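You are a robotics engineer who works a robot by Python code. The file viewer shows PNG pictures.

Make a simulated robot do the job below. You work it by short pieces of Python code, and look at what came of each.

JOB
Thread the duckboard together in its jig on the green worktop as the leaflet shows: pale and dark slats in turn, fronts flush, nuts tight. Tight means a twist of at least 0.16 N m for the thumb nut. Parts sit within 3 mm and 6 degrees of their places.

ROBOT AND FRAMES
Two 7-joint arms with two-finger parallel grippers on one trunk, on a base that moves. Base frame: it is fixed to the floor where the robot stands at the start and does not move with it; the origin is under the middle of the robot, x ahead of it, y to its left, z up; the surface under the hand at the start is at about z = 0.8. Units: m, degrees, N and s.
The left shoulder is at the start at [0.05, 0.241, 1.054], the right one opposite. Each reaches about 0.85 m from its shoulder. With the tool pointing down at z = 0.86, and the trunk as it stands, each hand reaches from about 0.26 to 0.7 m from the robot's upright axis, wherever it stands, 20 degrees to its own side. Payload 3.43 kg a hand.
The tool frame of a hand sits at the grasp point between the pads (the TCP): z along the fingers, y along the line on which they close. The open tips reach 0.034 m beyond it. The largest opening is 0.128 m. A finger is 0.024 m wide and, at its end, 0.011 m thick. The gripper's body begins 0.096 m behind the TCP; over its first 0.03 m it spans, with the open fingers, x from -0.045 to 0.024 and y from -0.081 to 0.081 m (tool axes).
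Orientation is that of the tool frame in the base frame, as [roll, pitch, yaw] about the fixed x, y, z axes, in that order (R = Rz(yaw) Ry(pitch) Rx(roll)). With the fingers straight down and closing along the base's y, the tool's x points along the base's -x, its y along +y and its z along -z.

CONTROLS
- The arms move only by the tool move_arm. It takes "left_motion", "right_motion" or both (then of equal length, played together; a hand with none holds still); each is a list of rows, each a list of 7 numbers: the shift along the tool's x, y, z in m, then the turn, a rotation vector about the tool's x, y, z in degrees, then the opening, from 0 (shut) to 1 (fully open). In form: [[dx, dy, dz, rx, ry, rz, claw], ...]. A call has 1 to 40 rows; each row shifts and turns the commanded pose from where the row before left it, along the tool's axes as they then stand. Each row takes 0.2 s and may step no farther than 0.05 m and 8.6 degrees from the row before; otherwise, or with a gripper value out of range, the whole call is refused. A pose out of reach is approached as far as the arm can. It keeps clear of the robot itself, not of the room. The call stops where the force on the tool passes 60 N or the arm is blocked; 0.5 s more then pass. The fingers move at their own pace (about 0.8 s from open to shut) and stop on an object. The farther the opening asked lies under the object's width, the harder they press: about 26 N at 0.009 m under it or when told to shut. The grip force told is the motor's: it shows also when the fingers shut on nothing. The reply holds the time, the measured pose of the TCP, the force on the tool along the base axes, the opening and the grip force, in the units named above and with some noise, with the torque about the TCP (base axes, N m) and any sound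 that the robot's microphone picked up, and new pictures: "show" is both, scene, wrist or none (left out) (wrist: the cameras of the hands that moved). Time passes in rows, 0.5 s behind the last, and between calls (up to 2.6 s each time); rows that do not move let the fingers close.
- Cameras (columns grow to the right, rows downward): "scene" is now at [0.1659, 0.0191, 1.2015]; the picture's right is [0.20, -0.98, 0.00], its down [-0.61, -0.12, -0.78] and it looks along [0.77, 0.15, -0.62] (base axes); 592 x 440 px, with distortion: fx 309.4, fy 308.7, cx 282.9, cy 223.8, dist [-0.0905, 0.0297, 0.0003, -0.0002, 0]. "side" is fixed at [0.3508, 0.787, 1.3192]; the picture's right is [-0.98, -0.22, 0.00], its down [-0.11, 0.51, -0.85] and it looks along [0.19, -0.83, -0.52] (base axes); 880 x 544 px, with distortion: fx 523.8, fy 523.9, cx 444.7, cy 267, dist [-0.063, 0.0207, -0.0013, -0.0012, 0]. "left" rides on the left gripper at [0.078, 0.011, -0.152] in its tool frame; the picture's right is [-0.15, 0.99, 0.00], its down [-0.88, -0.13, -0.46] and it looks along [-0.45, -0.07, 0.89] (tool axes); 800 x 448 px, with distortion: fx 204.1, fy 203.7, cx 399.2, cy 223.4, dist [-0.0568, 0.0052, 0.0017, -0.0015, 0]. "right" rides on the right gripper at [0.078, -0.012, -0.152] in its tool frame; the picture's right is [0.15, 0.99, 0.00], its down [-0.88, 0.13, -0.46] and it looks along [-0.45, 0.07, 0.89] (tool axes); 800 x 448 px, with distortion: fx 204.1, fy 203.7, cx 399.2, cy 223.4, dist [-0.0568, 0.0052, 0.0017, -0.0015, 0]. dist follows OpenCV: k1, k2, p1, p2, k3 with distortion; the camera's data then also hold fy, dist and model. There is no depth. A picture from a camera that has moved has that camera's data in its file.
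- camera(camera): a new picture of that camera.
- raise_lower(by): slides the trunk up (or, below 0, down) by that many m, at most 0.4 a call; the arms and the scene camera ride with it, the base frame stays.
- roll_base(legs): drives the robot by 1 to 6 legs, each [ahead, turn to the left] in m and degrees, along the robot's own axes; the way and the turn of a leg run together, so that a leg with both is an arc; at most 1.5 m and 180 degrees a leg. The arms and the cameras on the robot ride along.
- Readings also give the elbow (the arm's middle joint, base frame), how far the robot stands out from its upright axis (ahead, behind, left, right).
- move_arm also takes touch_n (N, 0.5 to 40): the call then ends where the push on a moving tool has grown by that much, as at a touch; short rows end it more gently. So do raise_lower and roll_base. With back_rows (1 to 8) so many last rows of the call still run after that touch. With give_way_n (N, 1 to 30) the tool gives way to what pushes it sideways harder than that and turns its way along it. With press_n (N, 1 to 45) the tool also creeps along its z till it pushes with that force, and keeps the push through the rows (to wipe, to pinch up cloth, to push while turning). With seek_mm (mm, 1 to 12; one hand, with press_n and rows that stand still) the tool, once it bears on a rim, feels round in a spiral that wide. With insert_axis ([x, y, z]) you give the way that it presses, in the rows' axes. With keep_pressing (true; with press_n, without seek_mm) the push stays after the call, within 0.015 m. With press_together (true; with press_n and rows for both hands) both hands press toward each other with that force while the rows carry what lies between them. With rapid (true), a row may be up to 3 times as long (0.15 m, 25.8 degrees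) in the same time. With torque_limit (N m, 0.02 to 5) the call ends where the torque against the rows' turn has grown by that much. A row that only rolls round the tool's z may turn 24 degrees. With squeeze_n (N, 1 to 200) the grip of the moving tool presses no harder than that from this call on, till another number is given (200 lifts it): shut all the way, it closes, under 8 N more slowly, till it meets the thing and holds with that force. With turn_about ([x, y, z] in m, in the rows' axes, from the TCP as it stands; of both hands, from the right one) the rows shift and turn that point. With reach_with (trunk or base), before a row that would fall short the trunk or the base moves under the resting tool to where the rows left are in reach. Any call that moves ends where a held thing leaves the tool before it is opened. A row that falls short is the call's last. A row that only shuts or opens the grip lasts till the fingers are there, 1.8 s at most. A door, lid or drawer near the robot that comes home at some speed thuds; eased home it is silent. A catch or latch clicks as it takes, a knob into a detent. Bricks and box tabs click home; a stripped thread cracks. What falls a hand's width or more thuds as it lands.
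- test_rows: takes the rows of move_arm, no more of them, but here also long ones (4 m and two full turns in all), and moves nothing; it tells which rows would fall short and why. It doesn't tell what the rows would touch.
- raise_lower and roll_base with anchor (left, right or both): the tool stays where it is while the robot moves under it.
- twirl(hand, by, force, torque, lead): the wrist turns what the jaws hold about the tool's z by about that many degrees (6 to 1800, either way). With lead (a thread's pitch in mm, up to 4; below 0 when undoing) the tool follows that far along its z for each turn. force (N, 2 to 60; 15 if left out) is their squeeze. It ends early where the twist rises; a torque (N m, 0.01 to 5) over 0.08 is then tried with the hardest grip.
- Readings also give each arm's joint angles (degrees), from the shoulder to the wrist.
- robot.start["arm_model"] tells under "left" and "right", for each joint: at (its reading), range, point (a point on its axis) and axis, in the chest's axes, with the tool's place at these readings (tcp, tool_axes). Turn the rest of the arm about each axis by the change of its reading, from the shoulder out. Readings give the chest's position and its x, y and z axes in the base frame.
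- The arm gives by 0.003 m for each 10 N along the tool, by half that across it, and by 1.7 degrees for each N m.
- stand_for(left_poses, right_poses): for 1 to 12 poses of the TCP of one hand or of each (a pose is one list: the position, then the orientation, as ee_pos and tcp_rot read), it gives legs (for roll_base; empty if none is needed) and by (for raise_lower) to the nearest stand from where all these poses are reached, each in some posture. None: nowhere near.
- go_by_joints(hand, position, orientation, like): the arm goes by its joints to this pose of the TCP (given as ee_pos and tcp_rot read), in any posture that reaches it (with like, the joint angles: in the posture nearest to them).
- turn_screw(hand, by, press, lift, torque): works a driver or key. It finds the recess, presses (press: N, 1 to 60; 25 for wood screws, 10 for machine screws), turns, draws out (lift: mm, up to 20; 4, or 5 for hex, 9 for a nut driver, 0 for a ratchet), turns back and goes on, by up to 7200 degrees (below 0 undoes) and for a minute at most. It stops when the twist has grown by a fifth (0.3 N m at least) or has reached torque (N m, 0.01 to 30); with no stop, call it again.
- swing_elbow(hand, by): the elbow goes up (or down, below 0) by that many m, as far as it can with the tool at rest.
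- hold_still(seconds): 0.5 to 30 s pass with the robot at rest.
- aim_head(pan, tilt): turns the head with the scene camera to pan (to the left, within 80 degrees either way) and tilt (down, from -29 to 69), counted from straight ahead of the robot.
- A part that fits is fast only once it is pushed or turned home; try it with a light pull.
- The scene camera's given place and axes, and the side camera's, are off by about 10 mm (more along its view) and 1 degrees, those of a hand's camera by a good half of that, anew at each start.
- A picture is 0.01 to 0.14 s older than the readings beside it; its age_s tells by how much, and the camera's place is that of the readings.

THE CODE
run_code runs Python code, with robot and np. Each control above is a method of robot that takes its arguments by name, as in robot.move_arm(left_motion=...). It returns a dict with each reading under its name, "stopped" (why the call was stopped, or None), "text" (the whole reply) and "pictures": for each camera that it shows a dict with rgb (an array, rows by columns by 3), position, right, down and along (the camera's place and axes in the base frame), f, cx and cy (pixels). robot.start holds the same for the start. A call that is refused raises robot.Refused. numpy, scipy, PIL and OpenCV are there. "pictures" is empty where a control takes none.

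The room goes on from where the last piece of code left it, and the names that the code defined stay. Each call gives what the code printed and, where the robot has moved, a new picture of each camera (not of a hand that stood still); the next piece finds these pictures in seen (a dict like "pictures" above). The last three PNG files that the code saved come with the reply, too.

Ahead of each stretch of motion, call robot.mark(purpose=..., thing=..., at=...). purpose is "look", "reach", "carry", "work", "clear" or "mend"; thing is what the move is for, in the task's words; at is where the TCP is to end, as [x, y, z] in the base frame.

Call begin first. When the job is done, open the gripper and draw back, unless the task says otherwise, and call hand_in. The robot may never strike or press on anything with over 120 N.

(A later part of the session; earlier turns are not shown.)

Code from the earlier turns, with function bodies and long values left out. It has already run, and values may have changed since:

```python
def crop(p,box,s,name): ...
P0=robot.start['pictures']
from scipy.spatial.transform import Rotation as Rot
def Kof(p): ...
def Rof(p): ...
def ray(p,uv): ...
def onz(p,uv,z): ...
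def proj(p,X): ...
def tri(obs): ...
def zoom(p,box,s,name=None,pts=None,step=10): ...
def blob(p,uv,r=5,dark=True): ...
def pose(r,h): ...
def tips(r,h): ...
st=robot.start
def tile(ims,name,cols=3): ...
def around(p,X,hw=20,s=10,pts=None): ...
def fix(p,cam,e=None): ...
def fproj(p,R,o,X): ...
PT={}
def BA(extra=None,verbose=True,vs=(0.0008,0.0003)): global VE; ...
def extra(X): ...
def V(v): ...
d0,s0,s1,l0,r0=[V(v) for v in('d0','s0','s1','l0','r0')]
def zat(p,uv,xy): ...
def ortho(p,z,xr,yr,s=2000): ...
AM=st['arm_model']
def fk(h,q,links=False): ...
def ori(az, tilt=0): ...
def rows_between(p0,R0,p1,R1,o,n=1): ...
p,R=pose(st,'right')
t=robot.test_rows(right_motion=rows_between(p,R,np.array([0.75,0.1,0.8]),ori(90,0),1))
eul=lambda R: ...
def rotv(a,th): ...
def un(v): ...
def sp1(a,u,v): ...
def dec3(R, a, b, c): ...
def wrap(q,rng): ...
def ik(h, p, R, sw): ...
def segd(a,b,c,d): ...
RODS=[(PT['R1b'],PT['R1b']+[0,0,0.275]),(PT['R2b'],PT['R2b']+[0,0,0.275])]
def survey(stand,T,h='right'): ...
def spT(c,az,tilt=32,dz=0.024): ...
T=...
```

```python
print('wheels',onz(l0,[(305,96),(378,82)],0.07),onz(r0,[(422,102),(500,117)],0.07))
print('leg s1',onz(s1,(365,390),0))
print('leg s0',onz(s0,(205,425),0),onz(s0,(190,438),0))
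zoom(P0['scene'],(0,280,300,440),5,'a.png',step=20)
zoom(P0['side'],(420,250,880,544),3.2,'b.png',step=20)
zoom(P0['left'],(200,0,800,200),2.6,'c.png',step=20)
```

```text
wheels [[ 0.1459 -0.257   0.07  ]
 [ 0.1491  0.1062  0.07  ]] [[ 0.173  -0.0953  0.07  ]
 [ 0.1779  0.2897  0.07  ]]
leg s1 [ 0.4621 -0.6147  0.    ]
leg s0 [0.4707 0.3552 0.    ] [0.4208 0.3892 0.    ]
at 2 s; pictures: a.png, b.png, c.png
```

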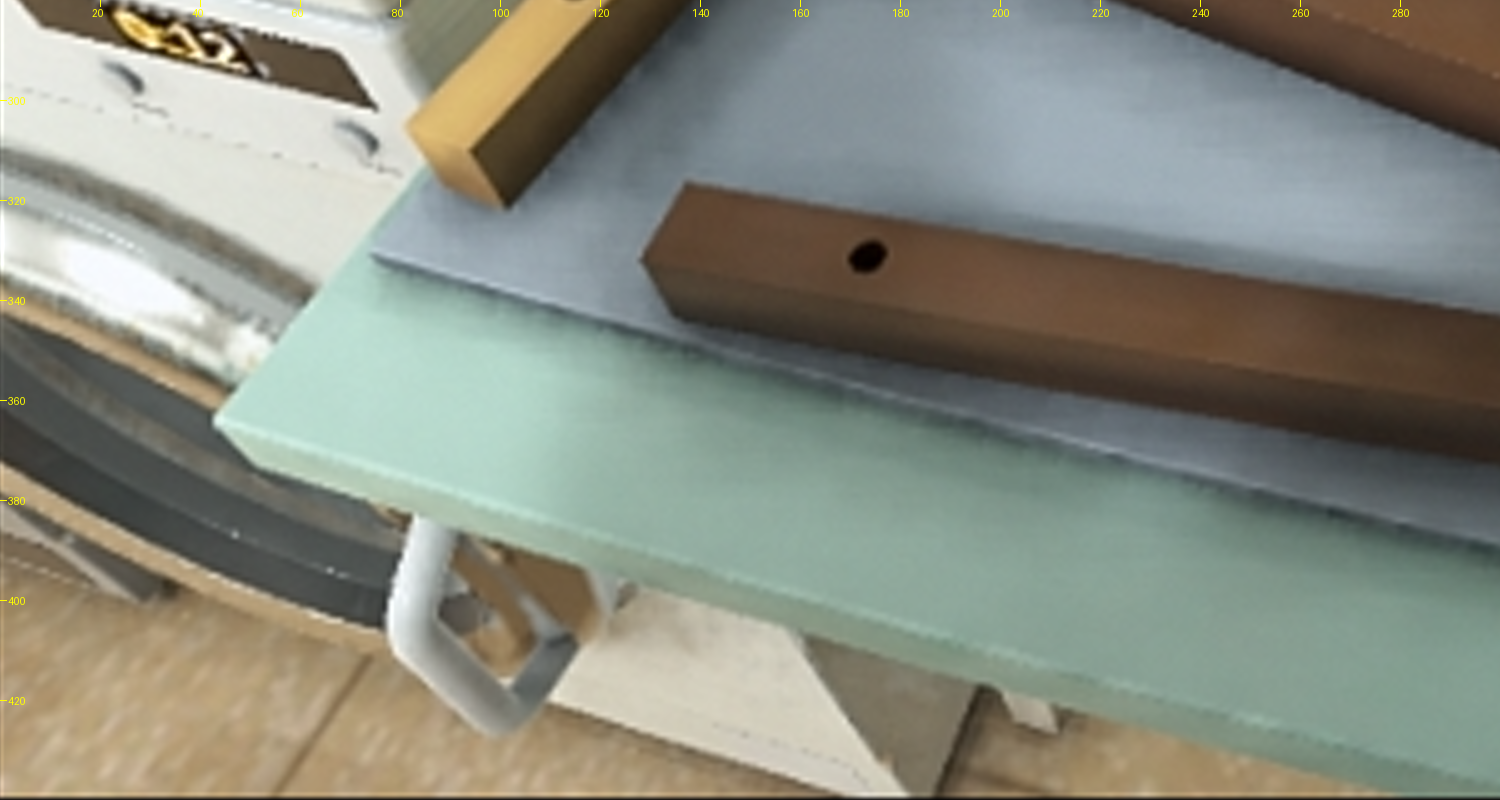

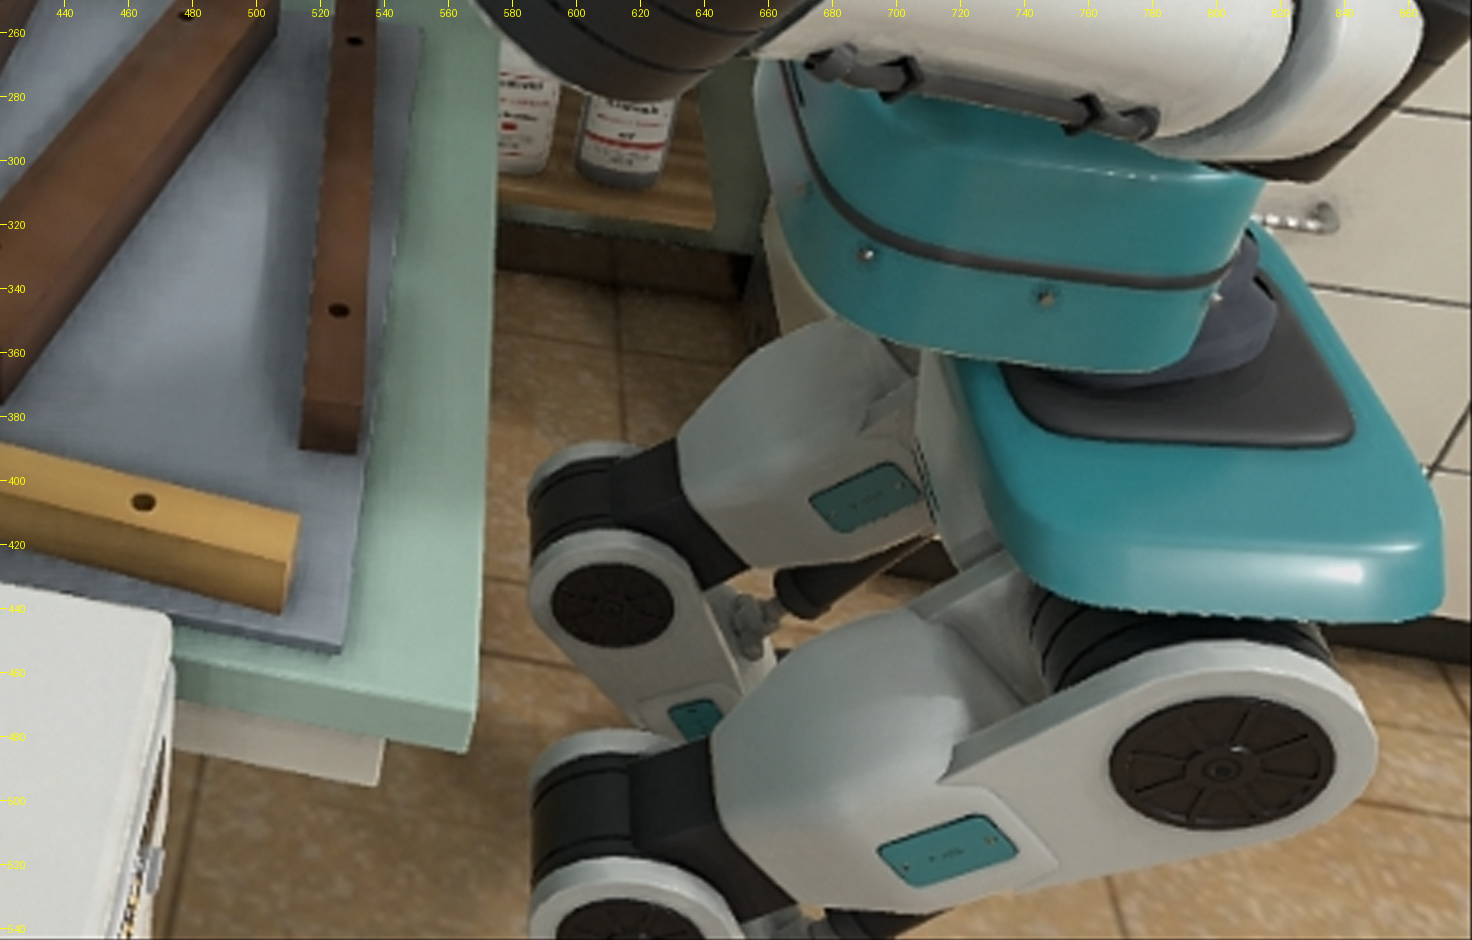

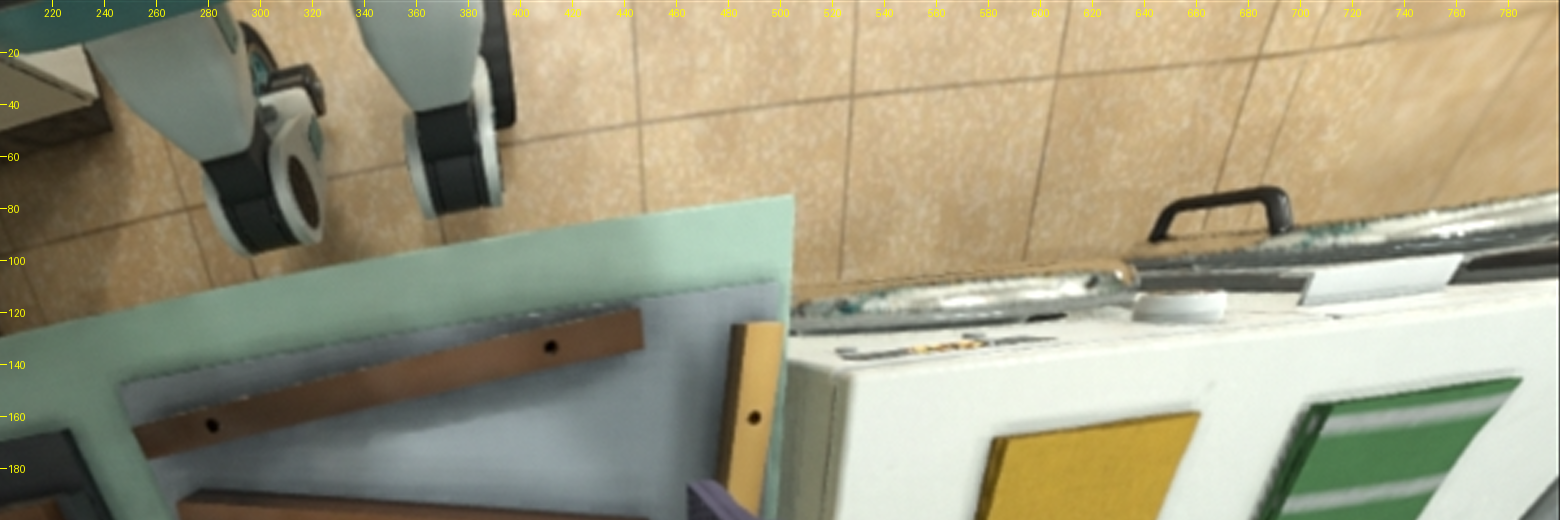

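```python
print('knees',tri([(l0,(305,96)),(r0,(422,102))])[0],tri([(l0,(378,82)),(r0,(500,117))])[0])
print('handle',[onz(s0,(98,425),z) for z in(0.35,0.45,0.55)])
stand=(0.10,0.26,3,1.22)
T=[('P2',(0.74,0.102,0.85),ori(90)),('P1',(0.666,0.069,0.85),ori(90)),('P3',(0.537,0.322,0.85),ori(-6)),('D1',(0.358,0.081,0.85),ori(93)),('D1-',(0.358,0.081,0.85),ori(-87)),('W-',(0.477,0.08,0.85),ori(-103)),
('slat hi',(0.405,-0.3725,1.16),ori(90)),('slat lo',(0.405,-0.3725,0.89),ori(90)),
('nut1',(0.407,-0.2525,1.16),ori(-90)),('nut2',(0.403,-0.4925,1.16),ori(-90)),('N2',(0.613,-0.09,0.84),ori(-90)),('B6v',(0.612,-0.0386,0.84),ori(-90)),('A5v',(0.70,0,0.84),ori(-90)),('A6v',(0.728,-0.105,0.84),ori(-90))]
for n,az in[('B4',-90),('B3',-90),('B2',-90),('B1',-90),('B6',-60),('A6',-60),('A5',-60),('A1',0)]: T.append((n+' %d'%az,)+spT(PT[n]-[0,0,0.005],az,32,0.031))
for az in(30,-60,-90,-110):
    for nm in('R1b','R2b'):
        for z in(1.13,0.853): T.append(('%s %d %s'%(nm[:2],az,'h' if z>1 else 'l'),)+spT([PT[nm][0],PT[nm][1],z],az,32,0.031))
survey(stand,T)
def emu(stand,W,h='right'):
    Rb=Rot.from_euler('z',stand[2],degrees=True).as_matrix();o=np.array([stand[0],stand[1],stand[3]])
    p,R=pose(st,h);rows=[]
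    for q,Q in W:
        q2=Rb.T@(np.array(q)-o)+st['chest position'];Q2=Rb.T@Q
        rows+=rows_between(p,R,q2,Q2,1);p,R=q2,Q2
    return robot.test_rows(**{h+'_motion':rows})['text']
def hi(pR,z): return (np.r_[pR[0][:2],z],pR[1])
for n in('B4','B1'):
  for rod,az in(('R1b',-60),('R2b',-60),('R2b',-30),('R1b',-90)):
    g=spT(PT[n]-[0,0,0.005],-90,32,0.031);pl=spT(np.r_[PT[rod][:2],0.853],az,32,0.031)
    print(n,rod,az,emu(stand,[hi(g,0.95),g,hi(g,0.95),(np.array([0.47,-0.1,1.17]),ori(-75,32)),hi(pl,1.17),hi(pl,1.05),hi(pl,0.95),pl]))
```

```text
knees [ 0.1985 -0.1265  0.4044] [0.2034 0.1311 0.4223]
handle [array([0.3179, 0.5151, 0.35  ]), array([0.2999, 0.4559, 0.45  ]), array([0.2819, 0.3967, 0.55  ])]
stand (0.1, 0.26, 3, 1.22) shoulder [0.1626 0.0217 1.22  ]
P2             -        -       5/288   25/273   29/262   29/258   29/262  [  85.    8. -121.   31.  -64.   70.  113.]
P1             -        -       2/253   22/201   39/158   31/144   20/160  [  94.   27. -125.   70.  -74.   61.  131.]
P3             -        -       9/357   19/328   25/300   27/285   19/291  [  95.   -3. -123.   78.  -77.   59.  -95.]
D1             -        -        -       3/172     -        -       3/149  [ 104.   40. -142.  140. -119.   56. -166.]
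D1-            -        -        -       3/172    3/ 89    3/ 89    3/149  [ 104.   40. -142.  140. -119.   56.   14.]
W-             -        -        -      12/176   25/ 96   25/ 77   12/119  [ 104.   40. -135.  118.  -98.   54.    3.]
slat hi       5/299    0/300    9/299   20/295   15/285    2/266     -     [ 18. 127. -32.  79. -54.  88.  66.]
slat lo      15/105   25/111   35/114   43/116   33/116   22/114   13/110  [ 36. 103. -67.  86. -76.  61.  75.]
nut1           -        -       0/275   14/275   17/272    2/252     -     [ 24. 133. -27. 104. -52.  84. -94.]
nut2         17/275   20/274   21/273   17/271   11/267    5/253     -     [ -12.  116.  -10.   35.  -57.   98. -140.]
N2             -        -        -      17/114   44/ 70   31/ 65   19/ 89  [  98.   51. -130.   82.  -79.   57.  -61.]
B6v            -        -        -      17/135   44/ 83   31/ 74   18/102  [  98.   46. -129.   85.  -81.   57.  -52.]
A5v            -        -       2/223   23/181   42/149   33/140   24/155  [  90.   29. -123.   56.  -70.   63.  -65.]
A6v            -        -       6/187   27/168   30/154   30/150   30/158  [  83.   29. -119.   32.  -65.   68.  -87.]
B4 -90         -        -       3/296   21/252   19/216    9/204    1/213  [  89.   14. -125.   71.  -95.   84.  -27.]
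B3 -90         -        -       5/341   20/318   17/298    9/290    2/296  [  87.   -3. -125.   57.  -88.   88.  -26.]
B2 -90         -        -       4/356   11/342   15/331   11/327    5/330  [  84.  -11. -125.   44.  -86.   89.  -31.]
B1 -90         -        -        -        -       1/365    2/364    1/365  [  78.  -23. -127.   23.  -85.   92.  -38.]
B6 -60         -        -        -      16/167   27/103   16/ 94    5/127  [  95.   34. -131.  100. -119.   75.  -40.]
A6 -60         -        -       1/215   22/163   37/124   22/118    6/138  [  89.   32. -125.   69. -112.   65.  -66.]
A5 -60         -        -       2/267   21/215   32/174   23/162    7/177  [  90.   22. -126.   74. -110.   72.  -54.]
A1 0           -        -       4/359   10/346   14/334   15/329   11/332  [  84.  -12. -125.   47. -106.   50. -100.]
R1 30 h        -        -        -       4/275   12/275   21/275   15/269  [ 43. 143. -57. 108. -27.  62. 116.]
R1 30 l      21/139   28/141   30/141   27/141   21/141   12/141   23/141  [  71.  119. -109.  108.  -55.   34.  113.]
R2 30 h      out of reach 
R2 30 l      out of reach 
R1 -60 h       -        -        -       7/275    8/275    6/261     -     [ 38. 139. -29. 136. -83.  71. -95.]
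R1 -60 l       -       8/131    8/133    8/139    8/141    8/141    2/141  [  36.  102.  -78.  135. -148.   68.  -58.]
R2 -60 h       -        -       5/274   14/274   23/274   29/269   16/253  [  35.  133.  -51.   93.  -77.   56. -139.]
R2 -60 l     11/125   31/138   37/139   37/139   24/139   17/139   22/139  [  69.  109. -104.   93. -121.   38. -110.]
R1 -90 h       -        -       0/275   17/275    5/259     -        -     [ 18. 130. -11. 127. -82.  92. -62.]
R1 -90 l       -       9/128   17/113   17/105   17/110   10/120    1/131  [ -37.  103.   -0.  126. -127.   79.  -33.]
R2 -90 h      5/255    0/255   10/255   21/255   27/251   13/237    2/211  [  22.  126.  -37.   89.  -88.   74. -102.]
R2 -90 l     18/ 74   29/ 86   40/ 94   43/ 96   13/ 96   22/ 95   10/ 92  [  48.   99.  -82.   88. -120.   57.  -78.]
R1 -110 h      -        -       3/275   14/270     -        -        -     [  5. 127.  -1. 117. -77. 101. -46.]
R1 -110 l      -       6/126   18/104   11/ 84   16/ 81    3/ 92     -     [ -54.  107.   19.  117. -112.   83.  -22.]
R2 -110 h    11/261    4/261   14/260   25/254   16/242    4/221     -     [  8. 121. -23.  79. -89.  86. -86.]
R2 -110 l    11/ 70   21/ 78   30/ 85   47/ 90   35/ 91   24/ 89    8/ 82  [ -18.   95.  -16.   78. -112.   67.  -66.]
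B4 R1b -60 right hand would fall short: row 5, 6, 7, 8 (row 5: joint 1, 6 at its end (1 is at the shoulder); short by 0.092 m and 9.0 degrees; another posture of the arm reaches the last pose; with reach_with the robot looks for a place from which the rows are in reach)
B4 R2b -60 right hand would fall short: row 5, 6, 7, 8 (row 5: joint 1, 6 at its end (1 is at the shoulder); short by 0.305 m and 12.0 degrees; another posture of the arm reaches the last pose; with reach_with the robot looks for a place from which the rows are in reach)
B4 R2b -30 right hand would fall short: row 5, 6, 7, 8 (row 5: joint 1, 6 at its end (1 is at the shoulder); short by 0.318 m and 37.0 degrees; another posture of the arm reaches the last pose; with reach_with the robot looks for a place from which the rows are in reach)
B4 R1b -90 right hand would fall short: row 5, 6, 7 (row 5: joint 1, 3, 6 at its end (1 is at the shoulder); short by 0.076 m and 7.0 degrees; another posture of the arm reaches the last pose; with reach_with the robot looks for a place from which the rows are in reach)
B1 R1b -60 right hand would fall short: row 2, 5, 6, 7, 8 (row 2: the arm would meet the robot's body; short by 0.036 m and 0.0 degrees; another posture of the arm reaches the last pose; with reach_with the robot looks for a place from which the rows are in reach)
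B1 R2b -60 right hand would fall short: row 2, 5, 6, 7, 8 (row 2: the arm would meet the robot's body; short by 0.036 m and 0.0 degrees; another posture of the arm reaches the last pose; with reach_with the robot looks for a place from which the rows are in reach)
B1 R2b -30 right hand would fall short: row 2, 5, 6, 7, 8 (row 2: the arm would meet the robot's body; short by 0.036 m and 0.0 degrees; another posture of the arm reaches the last pose; with reach_with the robot looks for a place from which the rows are in reach)
B1 R1b -90 right hand would fall short: row 2, 5, 6, 7, 8 (row 2: the arm would meet the robot's body; short by 0.036 m and 0.0 degrees; another posture of the arm reaches the last pose; with reach_with the robot looks for a place from which the rows are in reach)
at 2 s; pictures: scene, side
```

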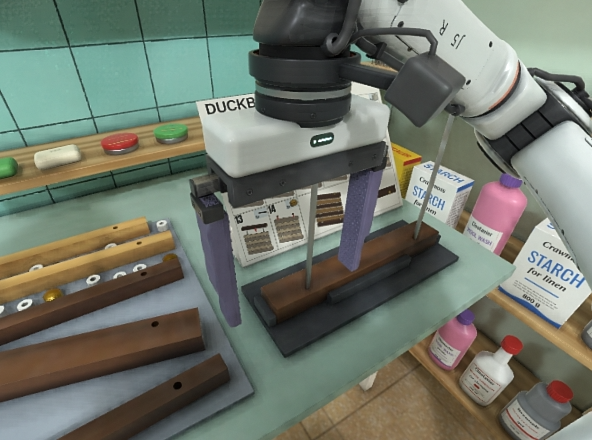

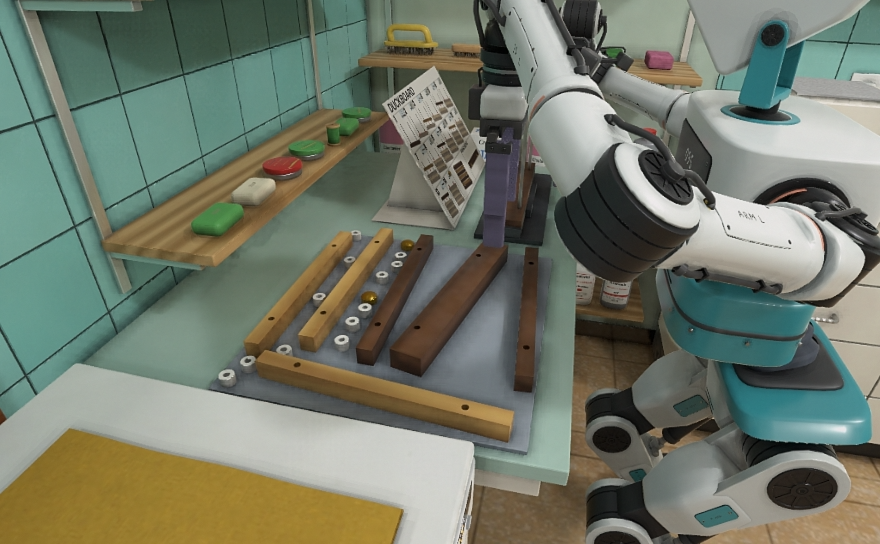

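```python
def ik(h,p,R,sw):
    m=AM[h];ax=[un(a) for a in m['axis']];P=np.array(m['point']);S,E0,W0=P[1],P[3],P[5];Rt0=np.array(m['tool_axes']).T;at=np.array(m['at']);rng=np.array(m['range'])
    Rall=R@Rt0.T;W=p-Rall@(np.array(m['tcp'])-W0);d=np.linalg.norm(W-S)
    u=S-E0;v=W0-E0;a=ax[3];up=u-a*(a@u);vp=v-a*(a@v);c=(up@up+vp@vp-(d*d-(a@(u-v))**2))/(2*np.linalg.norm(up)*np.linalg.norm(vp))
    if abs(c)>1: return None
    t0=sp1(a,v,u);t4=t0-np.sign(t0)*np.arccos(c);R4=rotv(a,t4);W1=E0+R4@v
    def fr(w,e):
        w=un(w);e=un(e-w*(w@e));return np.c_[w,e,np.cross(w,e)]
    w=un(W-S);e=rotv(w,np.radians(sw)*(1 if h=='right' else -1))@np.array([0,0,1.])
    R3=fr(w,e)@fr(W1-S,E0-S).T;best=None
    for t in dec3(R3,*ax[:3]):
        for t_ in dec3((R3@R4).T@Rall,*ax[4:]):
            q=wrap(at+np.degrees(np.r_[t,t4,t_]),rng);mg=np.minimum(q-rng[:,0],rng[:,1]-q).min()
            if np.sign(q[5])!=np.sign(at[5]) or q[1]>90: mg-=1000
            if best is None or mg>best[0]: best=(mg,q,S+R3@(E0-S),W)
    return best
T=[('P2',(0.74,0.102,0.85),ori(-90)),('P1',(0.666,0.069,0.85),ori(-90)),('P3',(0.537,0.322,0.85),ori(-6)),('D1-',(0.358,0.081,0.85),ori(-87)),('D2-',(0.577,0.078,0.85),ori(-90)),('W-',(0.477,0.08,0.85),ori(-103)),
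('slat hi',(0.405,-0.3725,1.16),ori(-90)),('slat lo',(0.405,-0.3725,0.89),ori(-90)),
('nut1',(0.407,-0.2525,1.16),ori(-90)),('nut2',(0.403,-0.4925,1.16),ori(-90)),('N2',(0.613,-0.09,0.84),ori(-90)),('B6v',(0.612,-0.0386,0.84),ori(-90))]
for n,az in[('B4',-90),('B3',-90),('B4',90),('B1',90),('B6',-60),('A6',-30),('A5',-30),('A1',20)]: T.append((n+' %d'%az,)+spT(PT[n]-[0,0,0.005],az,32,0.031))
for az in(30,0,-60,-90):
    for nm in('R1b','R2b'):
        for z in(1.13,0.853): T.append(('%s %d %s'%(nm[:2],az,'h' if z>1 else 'l'),)+spT([PT[nm][0],PT[nm][1],z],az,32,0.031))
for stand in[(0.13,0.23,-20,1.22),(0.10,0.12,-25,1.22)]: survey(stand,T)
```

```text
stand (0.13, 0.23, -20, 1.22) shoulder [ 0.0945 -0.0138  1.22  ]
P2           out of reach 
P1             -        -       5/250    9/228   12/213   13/209   11/216  [  86.  -13. -123.   36.  -65.   69.  -65.]
P3             -        -        -        -        -        -        -     [  89.  -36. -123.   49.  -68.   65. -113.]
D1-            -        -       6/254   17/179   17/109   17/110   11/158  [ 101.   11. -129.  126. -104.   54.    3.]
D2-            -        -       8/242   23/185   28/139   30/127   19/150  [  94.    0. -123.   75.  -75.   60.  -41.]
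W-             -        -       8/244   21/176   37/113   28/102   14/137  [  99.    8. -125.  102.  -87.   55.   -7.]
slat hi        -        -        -        -      15/289    3/273     -     [ 151.   50. -156.   76.  -54.   89. -106.]
slat lo        -        -        -       7/118   39/119   26/118   14/116  [ 112.   62. -140.   83.  -75.   62.  -98.]
nut1           -        -        -        -      16/271    2/253     -     [ 158.   49. -152.   98.  -53.   85.  -86.]
nut2           -        -        -       3/271   11/266    5/260    0/253  [ 127.   46. -143.   33.  -57.   98. -133.]
N2             -        -       4/150   23/115   41/ 87   32/ 85   23/102  [  91.   14. -124.   62.  -72.   61.  -67.]
B6v            -        -       5/178   23/138   36/106   32/102   23/121  [  91.   10. -124.   64.  -73.   61.  -60.]
B4 -90         -        -        -        -       2/267    3/264    2/271  [  81.  -24. -127.   37.  -91.   86.  -45.]
B3 -90       out of reach 
B4 90          -        -       4/136   23/108   38/ 92   38/ 95   35/109  [  85.   12. -124.   52.  -33.   57.   87.]
B1 90          -        -       4/241   13/207   17/185   18/182   17/195  [  85.   -9. -125.   50.  -34.   47.  104.]
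B6 -60         -        -       5/231   20/170   30/126   21/124    6/151  [  91.    1. -126.   81. -112.   73.  -50.]
A6 -30         -        -       4/170   22/131   36/105   25/108   11/128  [  88.    9. -125.   63. -113.   48.  -96.]
A5 -30         -        -       5/225   21/173   27/137   21/135    8/157  [  89.   -1. -126.   70. -116.   56.  -81.]
A1 20        out of reach 
R1 30 h       2/275     -        -        -        -        -      13/272  [190.  54. 168. 109. -31.  57. 129.]
R1 30 l        -        -        -        -      33/141   32/141   34/141  [ 142.   79. -176.  108.  -62.   28.  130.]
R2 30 h        -        -        -        -      17/272   14/269    9/264  [ 134.   59. -155.   33.  -26.   92.   95.]
R2 30 l        -        -       7/141   30/141   30/141   30/141   30/141  [  77.   65. -111.   32.  -30.   70.   82.]
R1 0 h         -        -        -        -        -        -       7/273  [199.  50. 167. 124. -52.  46. 177.]
R1 0 l         -        -        -        -      13/141    0/141     -     [ 150.   78.  173.  123. -128.   25. -139.]
R2 0 h        9/275     -        -        -        -      22/275   22/274  [170.  60. 174.  69. -34.  63. 133.]
R2 0 l         -        -        -       9/141   39/141   35/141   36/141  [ 104.   79. -137.   69.  -43.   38.  123.]
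R1 -60 h       -        -        -        -      15/273    0/251     -     [ 168.   52. -150.  129.  -85.   78.  -84.]
R1 -60 l       -        -        -       3/133   15/138   13/140    3/141  [ 108.   56. -144.  128. -139.   70.  -52.]
R2 -60 h       -        -        -        -        -      26/272   12/260  [ 171.   56. -178.   93.  -82.   60. -128.]
R2 -60 l       -        -        -        -      35/139   27/139   17/139  [ 114.   73. -148.   93. -123.   43. -100.]
R1 -90 h       -        -        -      13/273    1/254     -        -     [ 148.   45. -133.  117.  -81.   96.  -56.]
R1 -90 l       -        -        -      11/102   20/103    7/112     -     [ 103.   44. -136.  116. -117.   80.  -31.]
R2 -90 h       -        -        -        -      17/253   10/242     -     [ 152.   53. -158.   85.  -89.   78.  -96.]
R2 -90 l       -        -        -      12/ 98   35/ 98   22/ 98    9/ 96  [ 102.   62. -134.   85. -117.   61.  -73.]
stand (0.1, 0.12, -25, 1.22) shoulder [ 0.0434 -0.1197  1.22  ]
P2           out of reach 
P1           out of reach 
P3           out of reach 
D1-            -        -       0/245    9/175   16/107   21/ 95   14/133  [ 100.  -13. -122.  107.  -90.   55.   -1.]
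D2-            -        -        -        -        -        -        -     [  87.  -28. -124.   41.  -66.   67.  -50.]
W-             -        -        -       6/166   11/116   14/104   13/129  [  95.  -17. -122.   79.  -77.   59.  -11.]
slat hi        -        -        -       9/300   15/294    2/273     -     [ 142.   42. -137.   86.  -54.   87.  -88.]
slat lo        -        -        -      13/119   40/118   26/118   12/119  [ 107.   48. -133.   92.  -78.   60.  -78.]
nut1           -        -       1/275   20/275   16/271    2/252     -     [ 141.   38. -126.   99.  -52.   85.  -68.]
nut2           -        -        -       7/274   13/269    3/256     -     [ 134.   42. -140.   61.  -55.   92. -110.]
N2             -        -       5/125   11/104   14/ 89   15/ 86   13/ 95  [  86.  -11. -124.   39.  -66.   67.  -68.]
B6v            -        -       1/155    5/135    7/121    8/118    7/127  [  85.  -18. -124.   36.  -65.   67.  -65.]
B4 -90       out of reach 
B3 -90       out of reach 
B4 90          -        -       2/126    5/119    6/116    7/117    6/120  [  77.  -18. -126.   20.  -28.   66.   87.]
B1 90        out of reach 
B6 -60         -        -        -        -       1/150    3/148    3/163  [  85.  -25. -127.   52. -102.   74.  -59.]
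A6 -30         -        -        -       3/136    6/127    7/128    6/136  [  81.  -19. -126.   33. -100.   50. -106.]
A5 -30         -        -        -        -        -        -        -     [  80.  -30. -128.   34. -102.   56.  -96.]
A1 20        out of reach 
R1 30 h        -        -        -        -       4/275     -        -     [ 169.   52. -160.  119.  -41.   48.  154.]
R1 30 l        -        -        -        -        -       5/141   12/141  [ 111.   62. -145.  119. -100.   21. -179.]
R2 30 h        -        -        -        -      12/275   26/275   15/270  [ 150.   56. -162.   71.  -28.   72.  113.]
R2 30 l        -        -        -      17/141   59/141   48/141   36/141  [  97.   66. -130.   70.  -37.   47.  101.]
R1 0 h         -        -        -        -      13/275   13/275   12/267  [ 170.   52. -151.  130.  -69.   49. -148.]
R1 0 l         -        -        -       2/141   14/141   14/141   14/141  [ 109.   56. -145.  130. -149.   39. -101.]
R2 0 h         -        -        -        -        -       1/275    0/274  [ 168.   56. -174.   92.  -43.   52.  155.]
R2 0 l         -        -        -       2/141    7/141    8/141   13/141  [ 111.   71. -144.   92.  -70.   25.  160.]
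R1 -60 h       -       0/275   14/275   20/275    7/263     -        -     [ 138.   36. -113.  124.  -83.   90.  -66.]
R1 -60 l       -        -       0/119   14/113   20/118   12/126    4/135  [ 101.   26. -133.  123. -127.   77.  -37.]
R2 -60 h       -        -        -        -      23/274   15/272    1/255  [ 156.   51. -152.  104.  -87.   68. -107.]
R2 -60 l       -        -        -       8/139   28/139   20/139   11/139  [ 106.   58. -138.  104. -129.   54.  -79.]
R1 -90 h       -       4/275   19/275   11/267     -        -        -     [ 130.   26. -110.  109.  -77.  103.  -43.]
R1 -90 l       -        -       4/103   18/ 83   16/ 77    2/ 86     -     [  99.   18. -128.  108. -106.   83.  -22.]
R2 -90 h       -        -        -       9/255   13/255     -        -     [ 140.   44. -137.   93.  -88.   87.  -79.]
R2 -90 l       -        -        -      15/ 98   32/ 98   22/ 98    7/ 98  [ 100.   46. -131.   93. -116.   70.  -57.]
at 2 s; pictures: none, as the robot has not moved
```

```python
def short(t): return t.replace('right hand would fall short: ','').replace('(1 is at the shoulder)','').split('; with reach_with')[0][:150]
for stand in[(0.13,0.23,-15,1.22),(0.13,0.23,-20,1.22),(0.13,0.23,-25,1.22)]:
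  print(stand)
  for n,az0,rod,az in(('B4',0,'R1b',-60),('B4',0,'R1b',-75),('B1',10,'R2b',-75),('A5',0,'R2b',-90)):
    g=spT(PT[n]-[0,0,0.005],az0,32,0.031);pl=spT(np.r_[PT[rod][:2],0.853],az,32,0.031)
    mid=(np.array([0.50,-0.12,1.15]),ori((az+az0)/2,32))
    print(' ',n,rod,az,short(emu(stand,[hi(g,0.93),g,hi(g,0.93),mid,hi(pl,1.17),hi(pl,1.05),hi(pl,0.95),pl,hi(pl,1.17),mid,hi(g,0.93),g])))
  for n,c,az in(('P1',(0.666,0.069),-92),('D1',(0.358,0.081),-87),('D2',(0.577,0.078),-90)):
    g=(np.r_[c,0.845],ori(az));pl=(np.array([0.405,-0.3725,0.9]),ori(-91));mid=(np.array([0.50,0.0,1.17]),ori(-90))
    print(' ',n,short(emu(stand,[hi(g,0.93),g,hi(g,0.93),mid,hi(pl,1.18),hi(pl,1.05),pl,hi(pl,1.18),mid,hi(g,0.93),g])))
```

```text
(0.13, 0.23, -15, 1.22)
  B4 R1b -60 every row is in reach
  B4 R1b -75 every row is in reach
  B1 R2b -75 every row is in reach
  A5 R2b -90 every row is in reach
  P1 every row is in reach
  D1 every row is in reach
  D2 every row is in reach
(0.13, 0.23, -20, 1.22)
  B4 R1b -60 every row is in reach
  B4 R1b -75 every row is in reach
  B1 R2b -75 every row is in reach
  A5 R2b -90 every row is in reach
  P1 every row is in reach
  D1 every row is in reach
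  D2 every row is in reach
(0.13, 0.23, -25, 1.22)
  B4 R1b -60 every row is in reach
  B4 R1b -75 every row is in reach
  B1 R2b -75 every row is in reach
  A5 R2b -90 every row is in reach
  P1 row 2, 3, 11 (row 2: the arm would meet the robot's body; short by 0.083 m and 0.0 degrees; the last pose is in reach with the trunk moved by -0.1 m
  D1 every row is in reach
  D2 every row is in reach
at 2 s; pictures: scene, side
```

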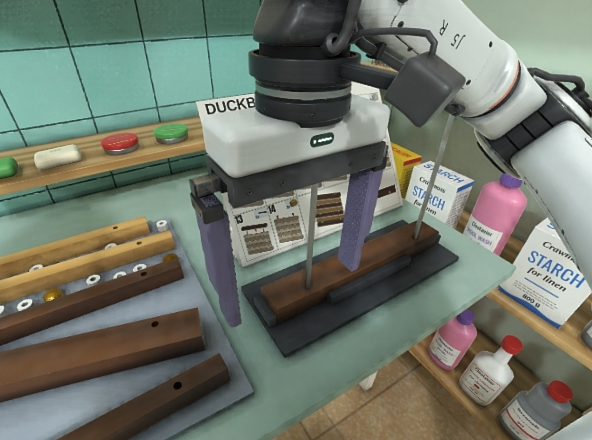

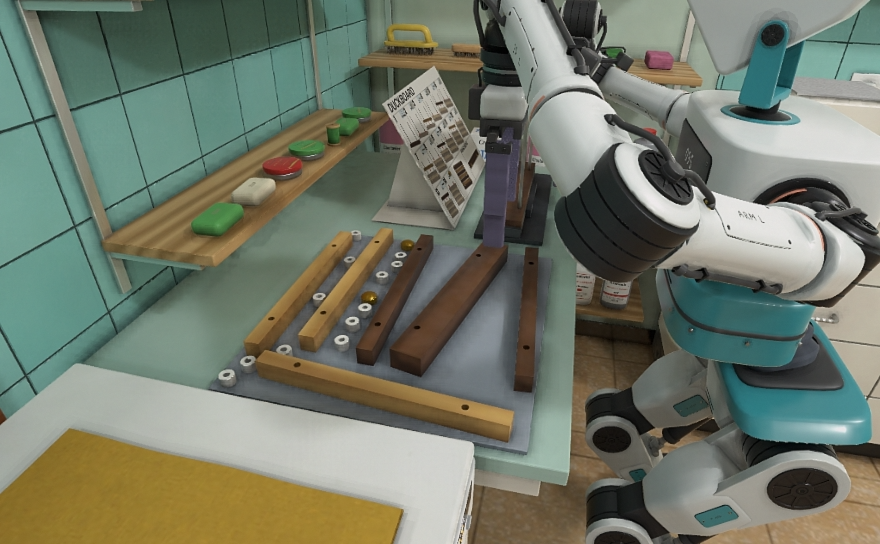

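```python
def cyc(stand):
  print(stand,'S',np.array(stand[:2])+Rot.from_euler('z',stand[2],degrees=True).as_matrix()[:2,:2]@[0.05,-0.2412])
  for n,az0,rod,az,tl in(('B4',0,'R1b',-75,32),('B1',10,'R2b',-85,32),('A1',25,'R2b',-85,32),('A2',25,'R1b',-75,32),('A3',20,'R1b',-75,32),('N2',-30,'R2b',-90,0),('N1',0,'R1b',-90,0)):
    g=spT(PT[n]-[0,0,0.005],az0,tl,0.031);pl=spT(np.r_[PT[rod][:2],0.853 if n[0]=='B' else 1.06],az,tl,0.031)
    mid=(np.array([0.50,-0.12,1.15]),ori((az+az0)/2,tl))
    print(' ',n,rod,az,short(emu(stand,[hi(g,0.93),g,hi(g,0.93),mid,hi(pl,1.17),hi(pl,1.1),pl,hi(pl,1.17),mid,hi(g,0.93),g])))
  for n,c,az in(('P1',(0.666,0.069),-92),('D1',(0.358,0.081),-87),('P2',(0.74,0.09),-91),('P3',(0.537,0.322),-6)):
    g=(np.r_[c,0.845],ori(az));pl=(np.array([0.405,-0.3725,0.9]),ori(-91));mid=(np.array([0.50,0.0,1.17]),ori(-80))
    print(' ',n,short(emu(stand,[hi(g,0.93),g,hi(g,0.93),mid,hi(pl,1.18),hi(pl,1.05),pl,hi(pl,1.18),mid,hi(g,0.93),g])))
for stand in[(0.13,0.25,-10,1.22),(0.14,0.26,-8,1.22),(0.13,0.26,-5,1.22)]: cyc(stand)
```

```text
(0.13, 0.25, -10, 1.22) S [0.1374 0.0038]
  B4 R1b -75 every row is in reach
  B1 R2b -85 every row is in reach
  A1 R2b -85 row 11 (row 11: the arm would meet the robot's body; short by 0.009 m and 0.0 degrees; the last pose is in reach with the trunk moved by -0.1 m
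  A2 R1b -75 every row is in reach
  A3 R1b -75 every row is in reach
  N2 R2b -90 every row is in reach
  N1 R1b -90 every row is in reach
  P1 every row is in reach
  D1 every row is in reach
  P2 row 2, 3, 11 (row 2: the arm is stretched; short by 0.064 m and 0.0 degrees; the last pose is in reach with the trunk moved by -0.1 m
  P3 row 1, 2, 3, 4, 10, 11 (row 1: the arm would meet the other arm; short by 0.103 m and 1.0 degrees; another posture of the arm reaches the last pose
(0.14, 0.26, -8, 1.22) S [0.1559 0.0142]
  B4 R1b -75 row 5, 8 (row 5: joint 1, 6 at its end ; short by 0.004 m and 1.0 degrees; another posture of the arm reaches the last pose
  B1 R2b -85 every row is in reach
  A1 R2b -85 every row is in reach
  A2 R1b -75 row 5, 8 (row 5: joint 1, 6 at its end ; short by 0.005 m and 1.0 degrees; another posture of the arm reaches the last pose
  A3 R1b -75 row 5, 8 (row 5: joint 1, 6 at its end ; short by 0.006 m and 2.0 degrees; another posture of the arm reaches the last pose
  N2 R2b -90 every row is in reach
  N1 R1b -90 every row is in reach
  P1 every row is in reach
  D1 row 1, 3, 10 (row 1: joint 4 at its end ; short by 0.042 m and 13.0 degrees; another posture of the arm reaches the last pose
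  P2 every row is in reach
  P3 row 1, 2, 3, 4, 10, 11 (row 1: the arm would meet the other arm; short by 0.067 m and 0.0 degrees; another posture of the arm reaches the last pose
(0.13, 0.26, -5, 1.22) S [0.1588 0.0154]
  B4 R1b -75 row 5, 6, 8, 11 (row 5: joint 1, 6 at its end ; short by 0.028 m and 7.0 degrees; another posture of the arm reaches the last pose
  B1 R2b -85 every row is in reach
  A1 R2b -85 every row is in reach
  A2 R1b -75 row 5, 6, 7, 8, 9 (row 5: joint 1, 6 at its end ; short by 0.03 m and 9.0 degrees; another posture of the arm reaches the last pose
  A3 R1b -75 row 5, 6, 7, 8, 9 (row 5: joint 1, 6 at its end ; short by 0.03 m and 9.0 degrees; another posture of the arm reaches the last pose
  N2 R2b -90 every row is in reach
  N1 R1b -90 row 5, 6, 7, 8 (row 5: joint 1, 6 at its end ; short by 0.024 m and 7.0 degrees; another posture of the arm reaches the last pose
  P1 row 5, 6, 8, 10, 11 (row 5: joint 1, 6 at its end ; short by 0.103 m and 3.0 degrees; another posture of the arm reaches the last pose
  D1 row 1, 3, 5, 6, 8, 10, 11 (row 1: joint 4 at its end ; short by 0.051 m and 16.0 degrees; another posture of the arm reaches the last pose
  P2 row 5, 6, 8, 10, 11 (row 5: joint 1, 6 at its end ; short by 0.103 m and 3.0 degrees; another posture of the arm reaches the last pose
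  P3 row 1, 2, 3, 4, 5, 6, 8, 10, 11 (row 1: the arm would meet the other arm; short by 0.05 m and 0.0 degrees; another posture of the arm reaches the last
at 2 s; pictures: scene, side
```

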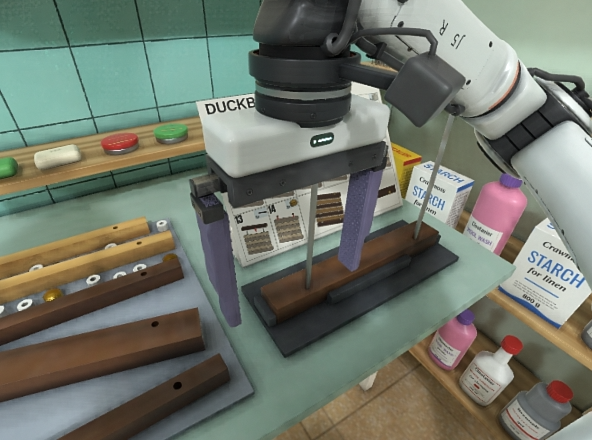

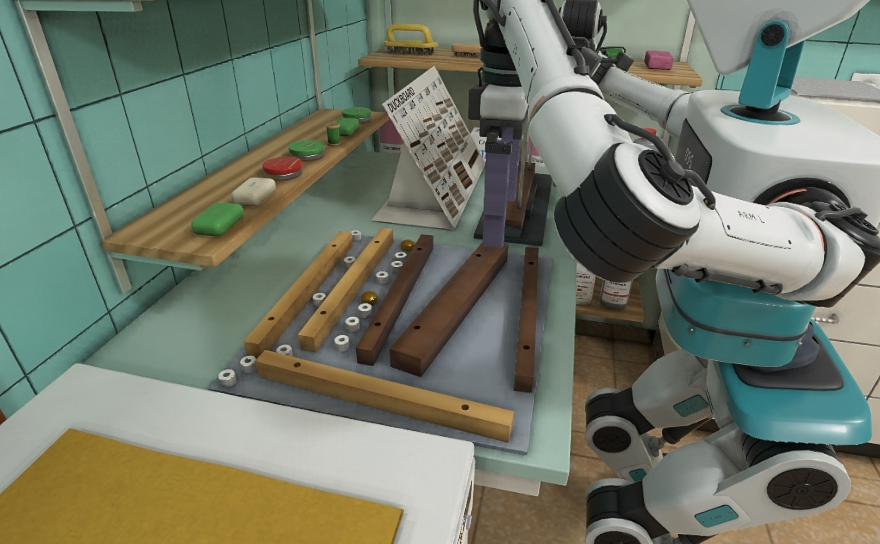

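```python
robot.mark(purpose='reach',thing='first spacer',at=[0.328,-0.176,1.168])
r=robot.raise_lower(by=0.172)
print(r['text'])
rS=r
S2=robot.camera(camera='scene')['pictures']['scene'];R2=robot.camera(camera='right')['pictures']['right'];L2=robot.camera(camera='left')['pictures']['left'];D2_=robot.camera(camera='side')['pictures']['side']
zoom(S2,(150,60,520,420),4,'a.png',step=20)
```

```text
time: 4.2
left_ee_pos: [0.4052, 0.1714, 1.2243]
left_tcp_rot: [-179.9, -0.1, 180.0]
left_ft_force: [0.5, 0.2, 0.0]
left_ft_torque: [0.03, 0.04, 0.02]
left_opening: 0.1279
left_gripper_force: 0.0
left_joint angles: [111.6, 37.4, -74.1, 97.7, 113.1, -115.2, 68.0]
left_elbow: [0.2846, 0.4113, 1.3296]
right_ee_pos: [0.3279, -0.1752, 1.1681]
right_tcp_rot: [179.9, 0.0, 180.0]
right_ft_force: [0.8, 0.1, -0.3]
right_ft_torque: [0.0, 0.02, -0.02]
right_opening: 0.1279
right_gripper_force: 0.2
right_joint angles: [98.5, 43.4, -61.9, 120.5, -65.5, 115.0, -95.8]
right_elbow: [0.2834, -0.442, 1.2683]
trunk travel left (down, up): [-0.397, 0.004]
robot x, y, heading: [-0.0005, -0.001, -0.1]
stands out: [0.45, 0.28, 0.482, 0.51]
chest position: [0.0009, 0.0004, 1.2253]
chest axes: [[1.0, 0.0, -0.0002], [0.0, 1.0, 0.0], [0.0002, 0.0, 1.0]]
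head pan, tilt: [-31.9, 36.1]
at 4 s; pictures: scene, right, left, side, a.png
```

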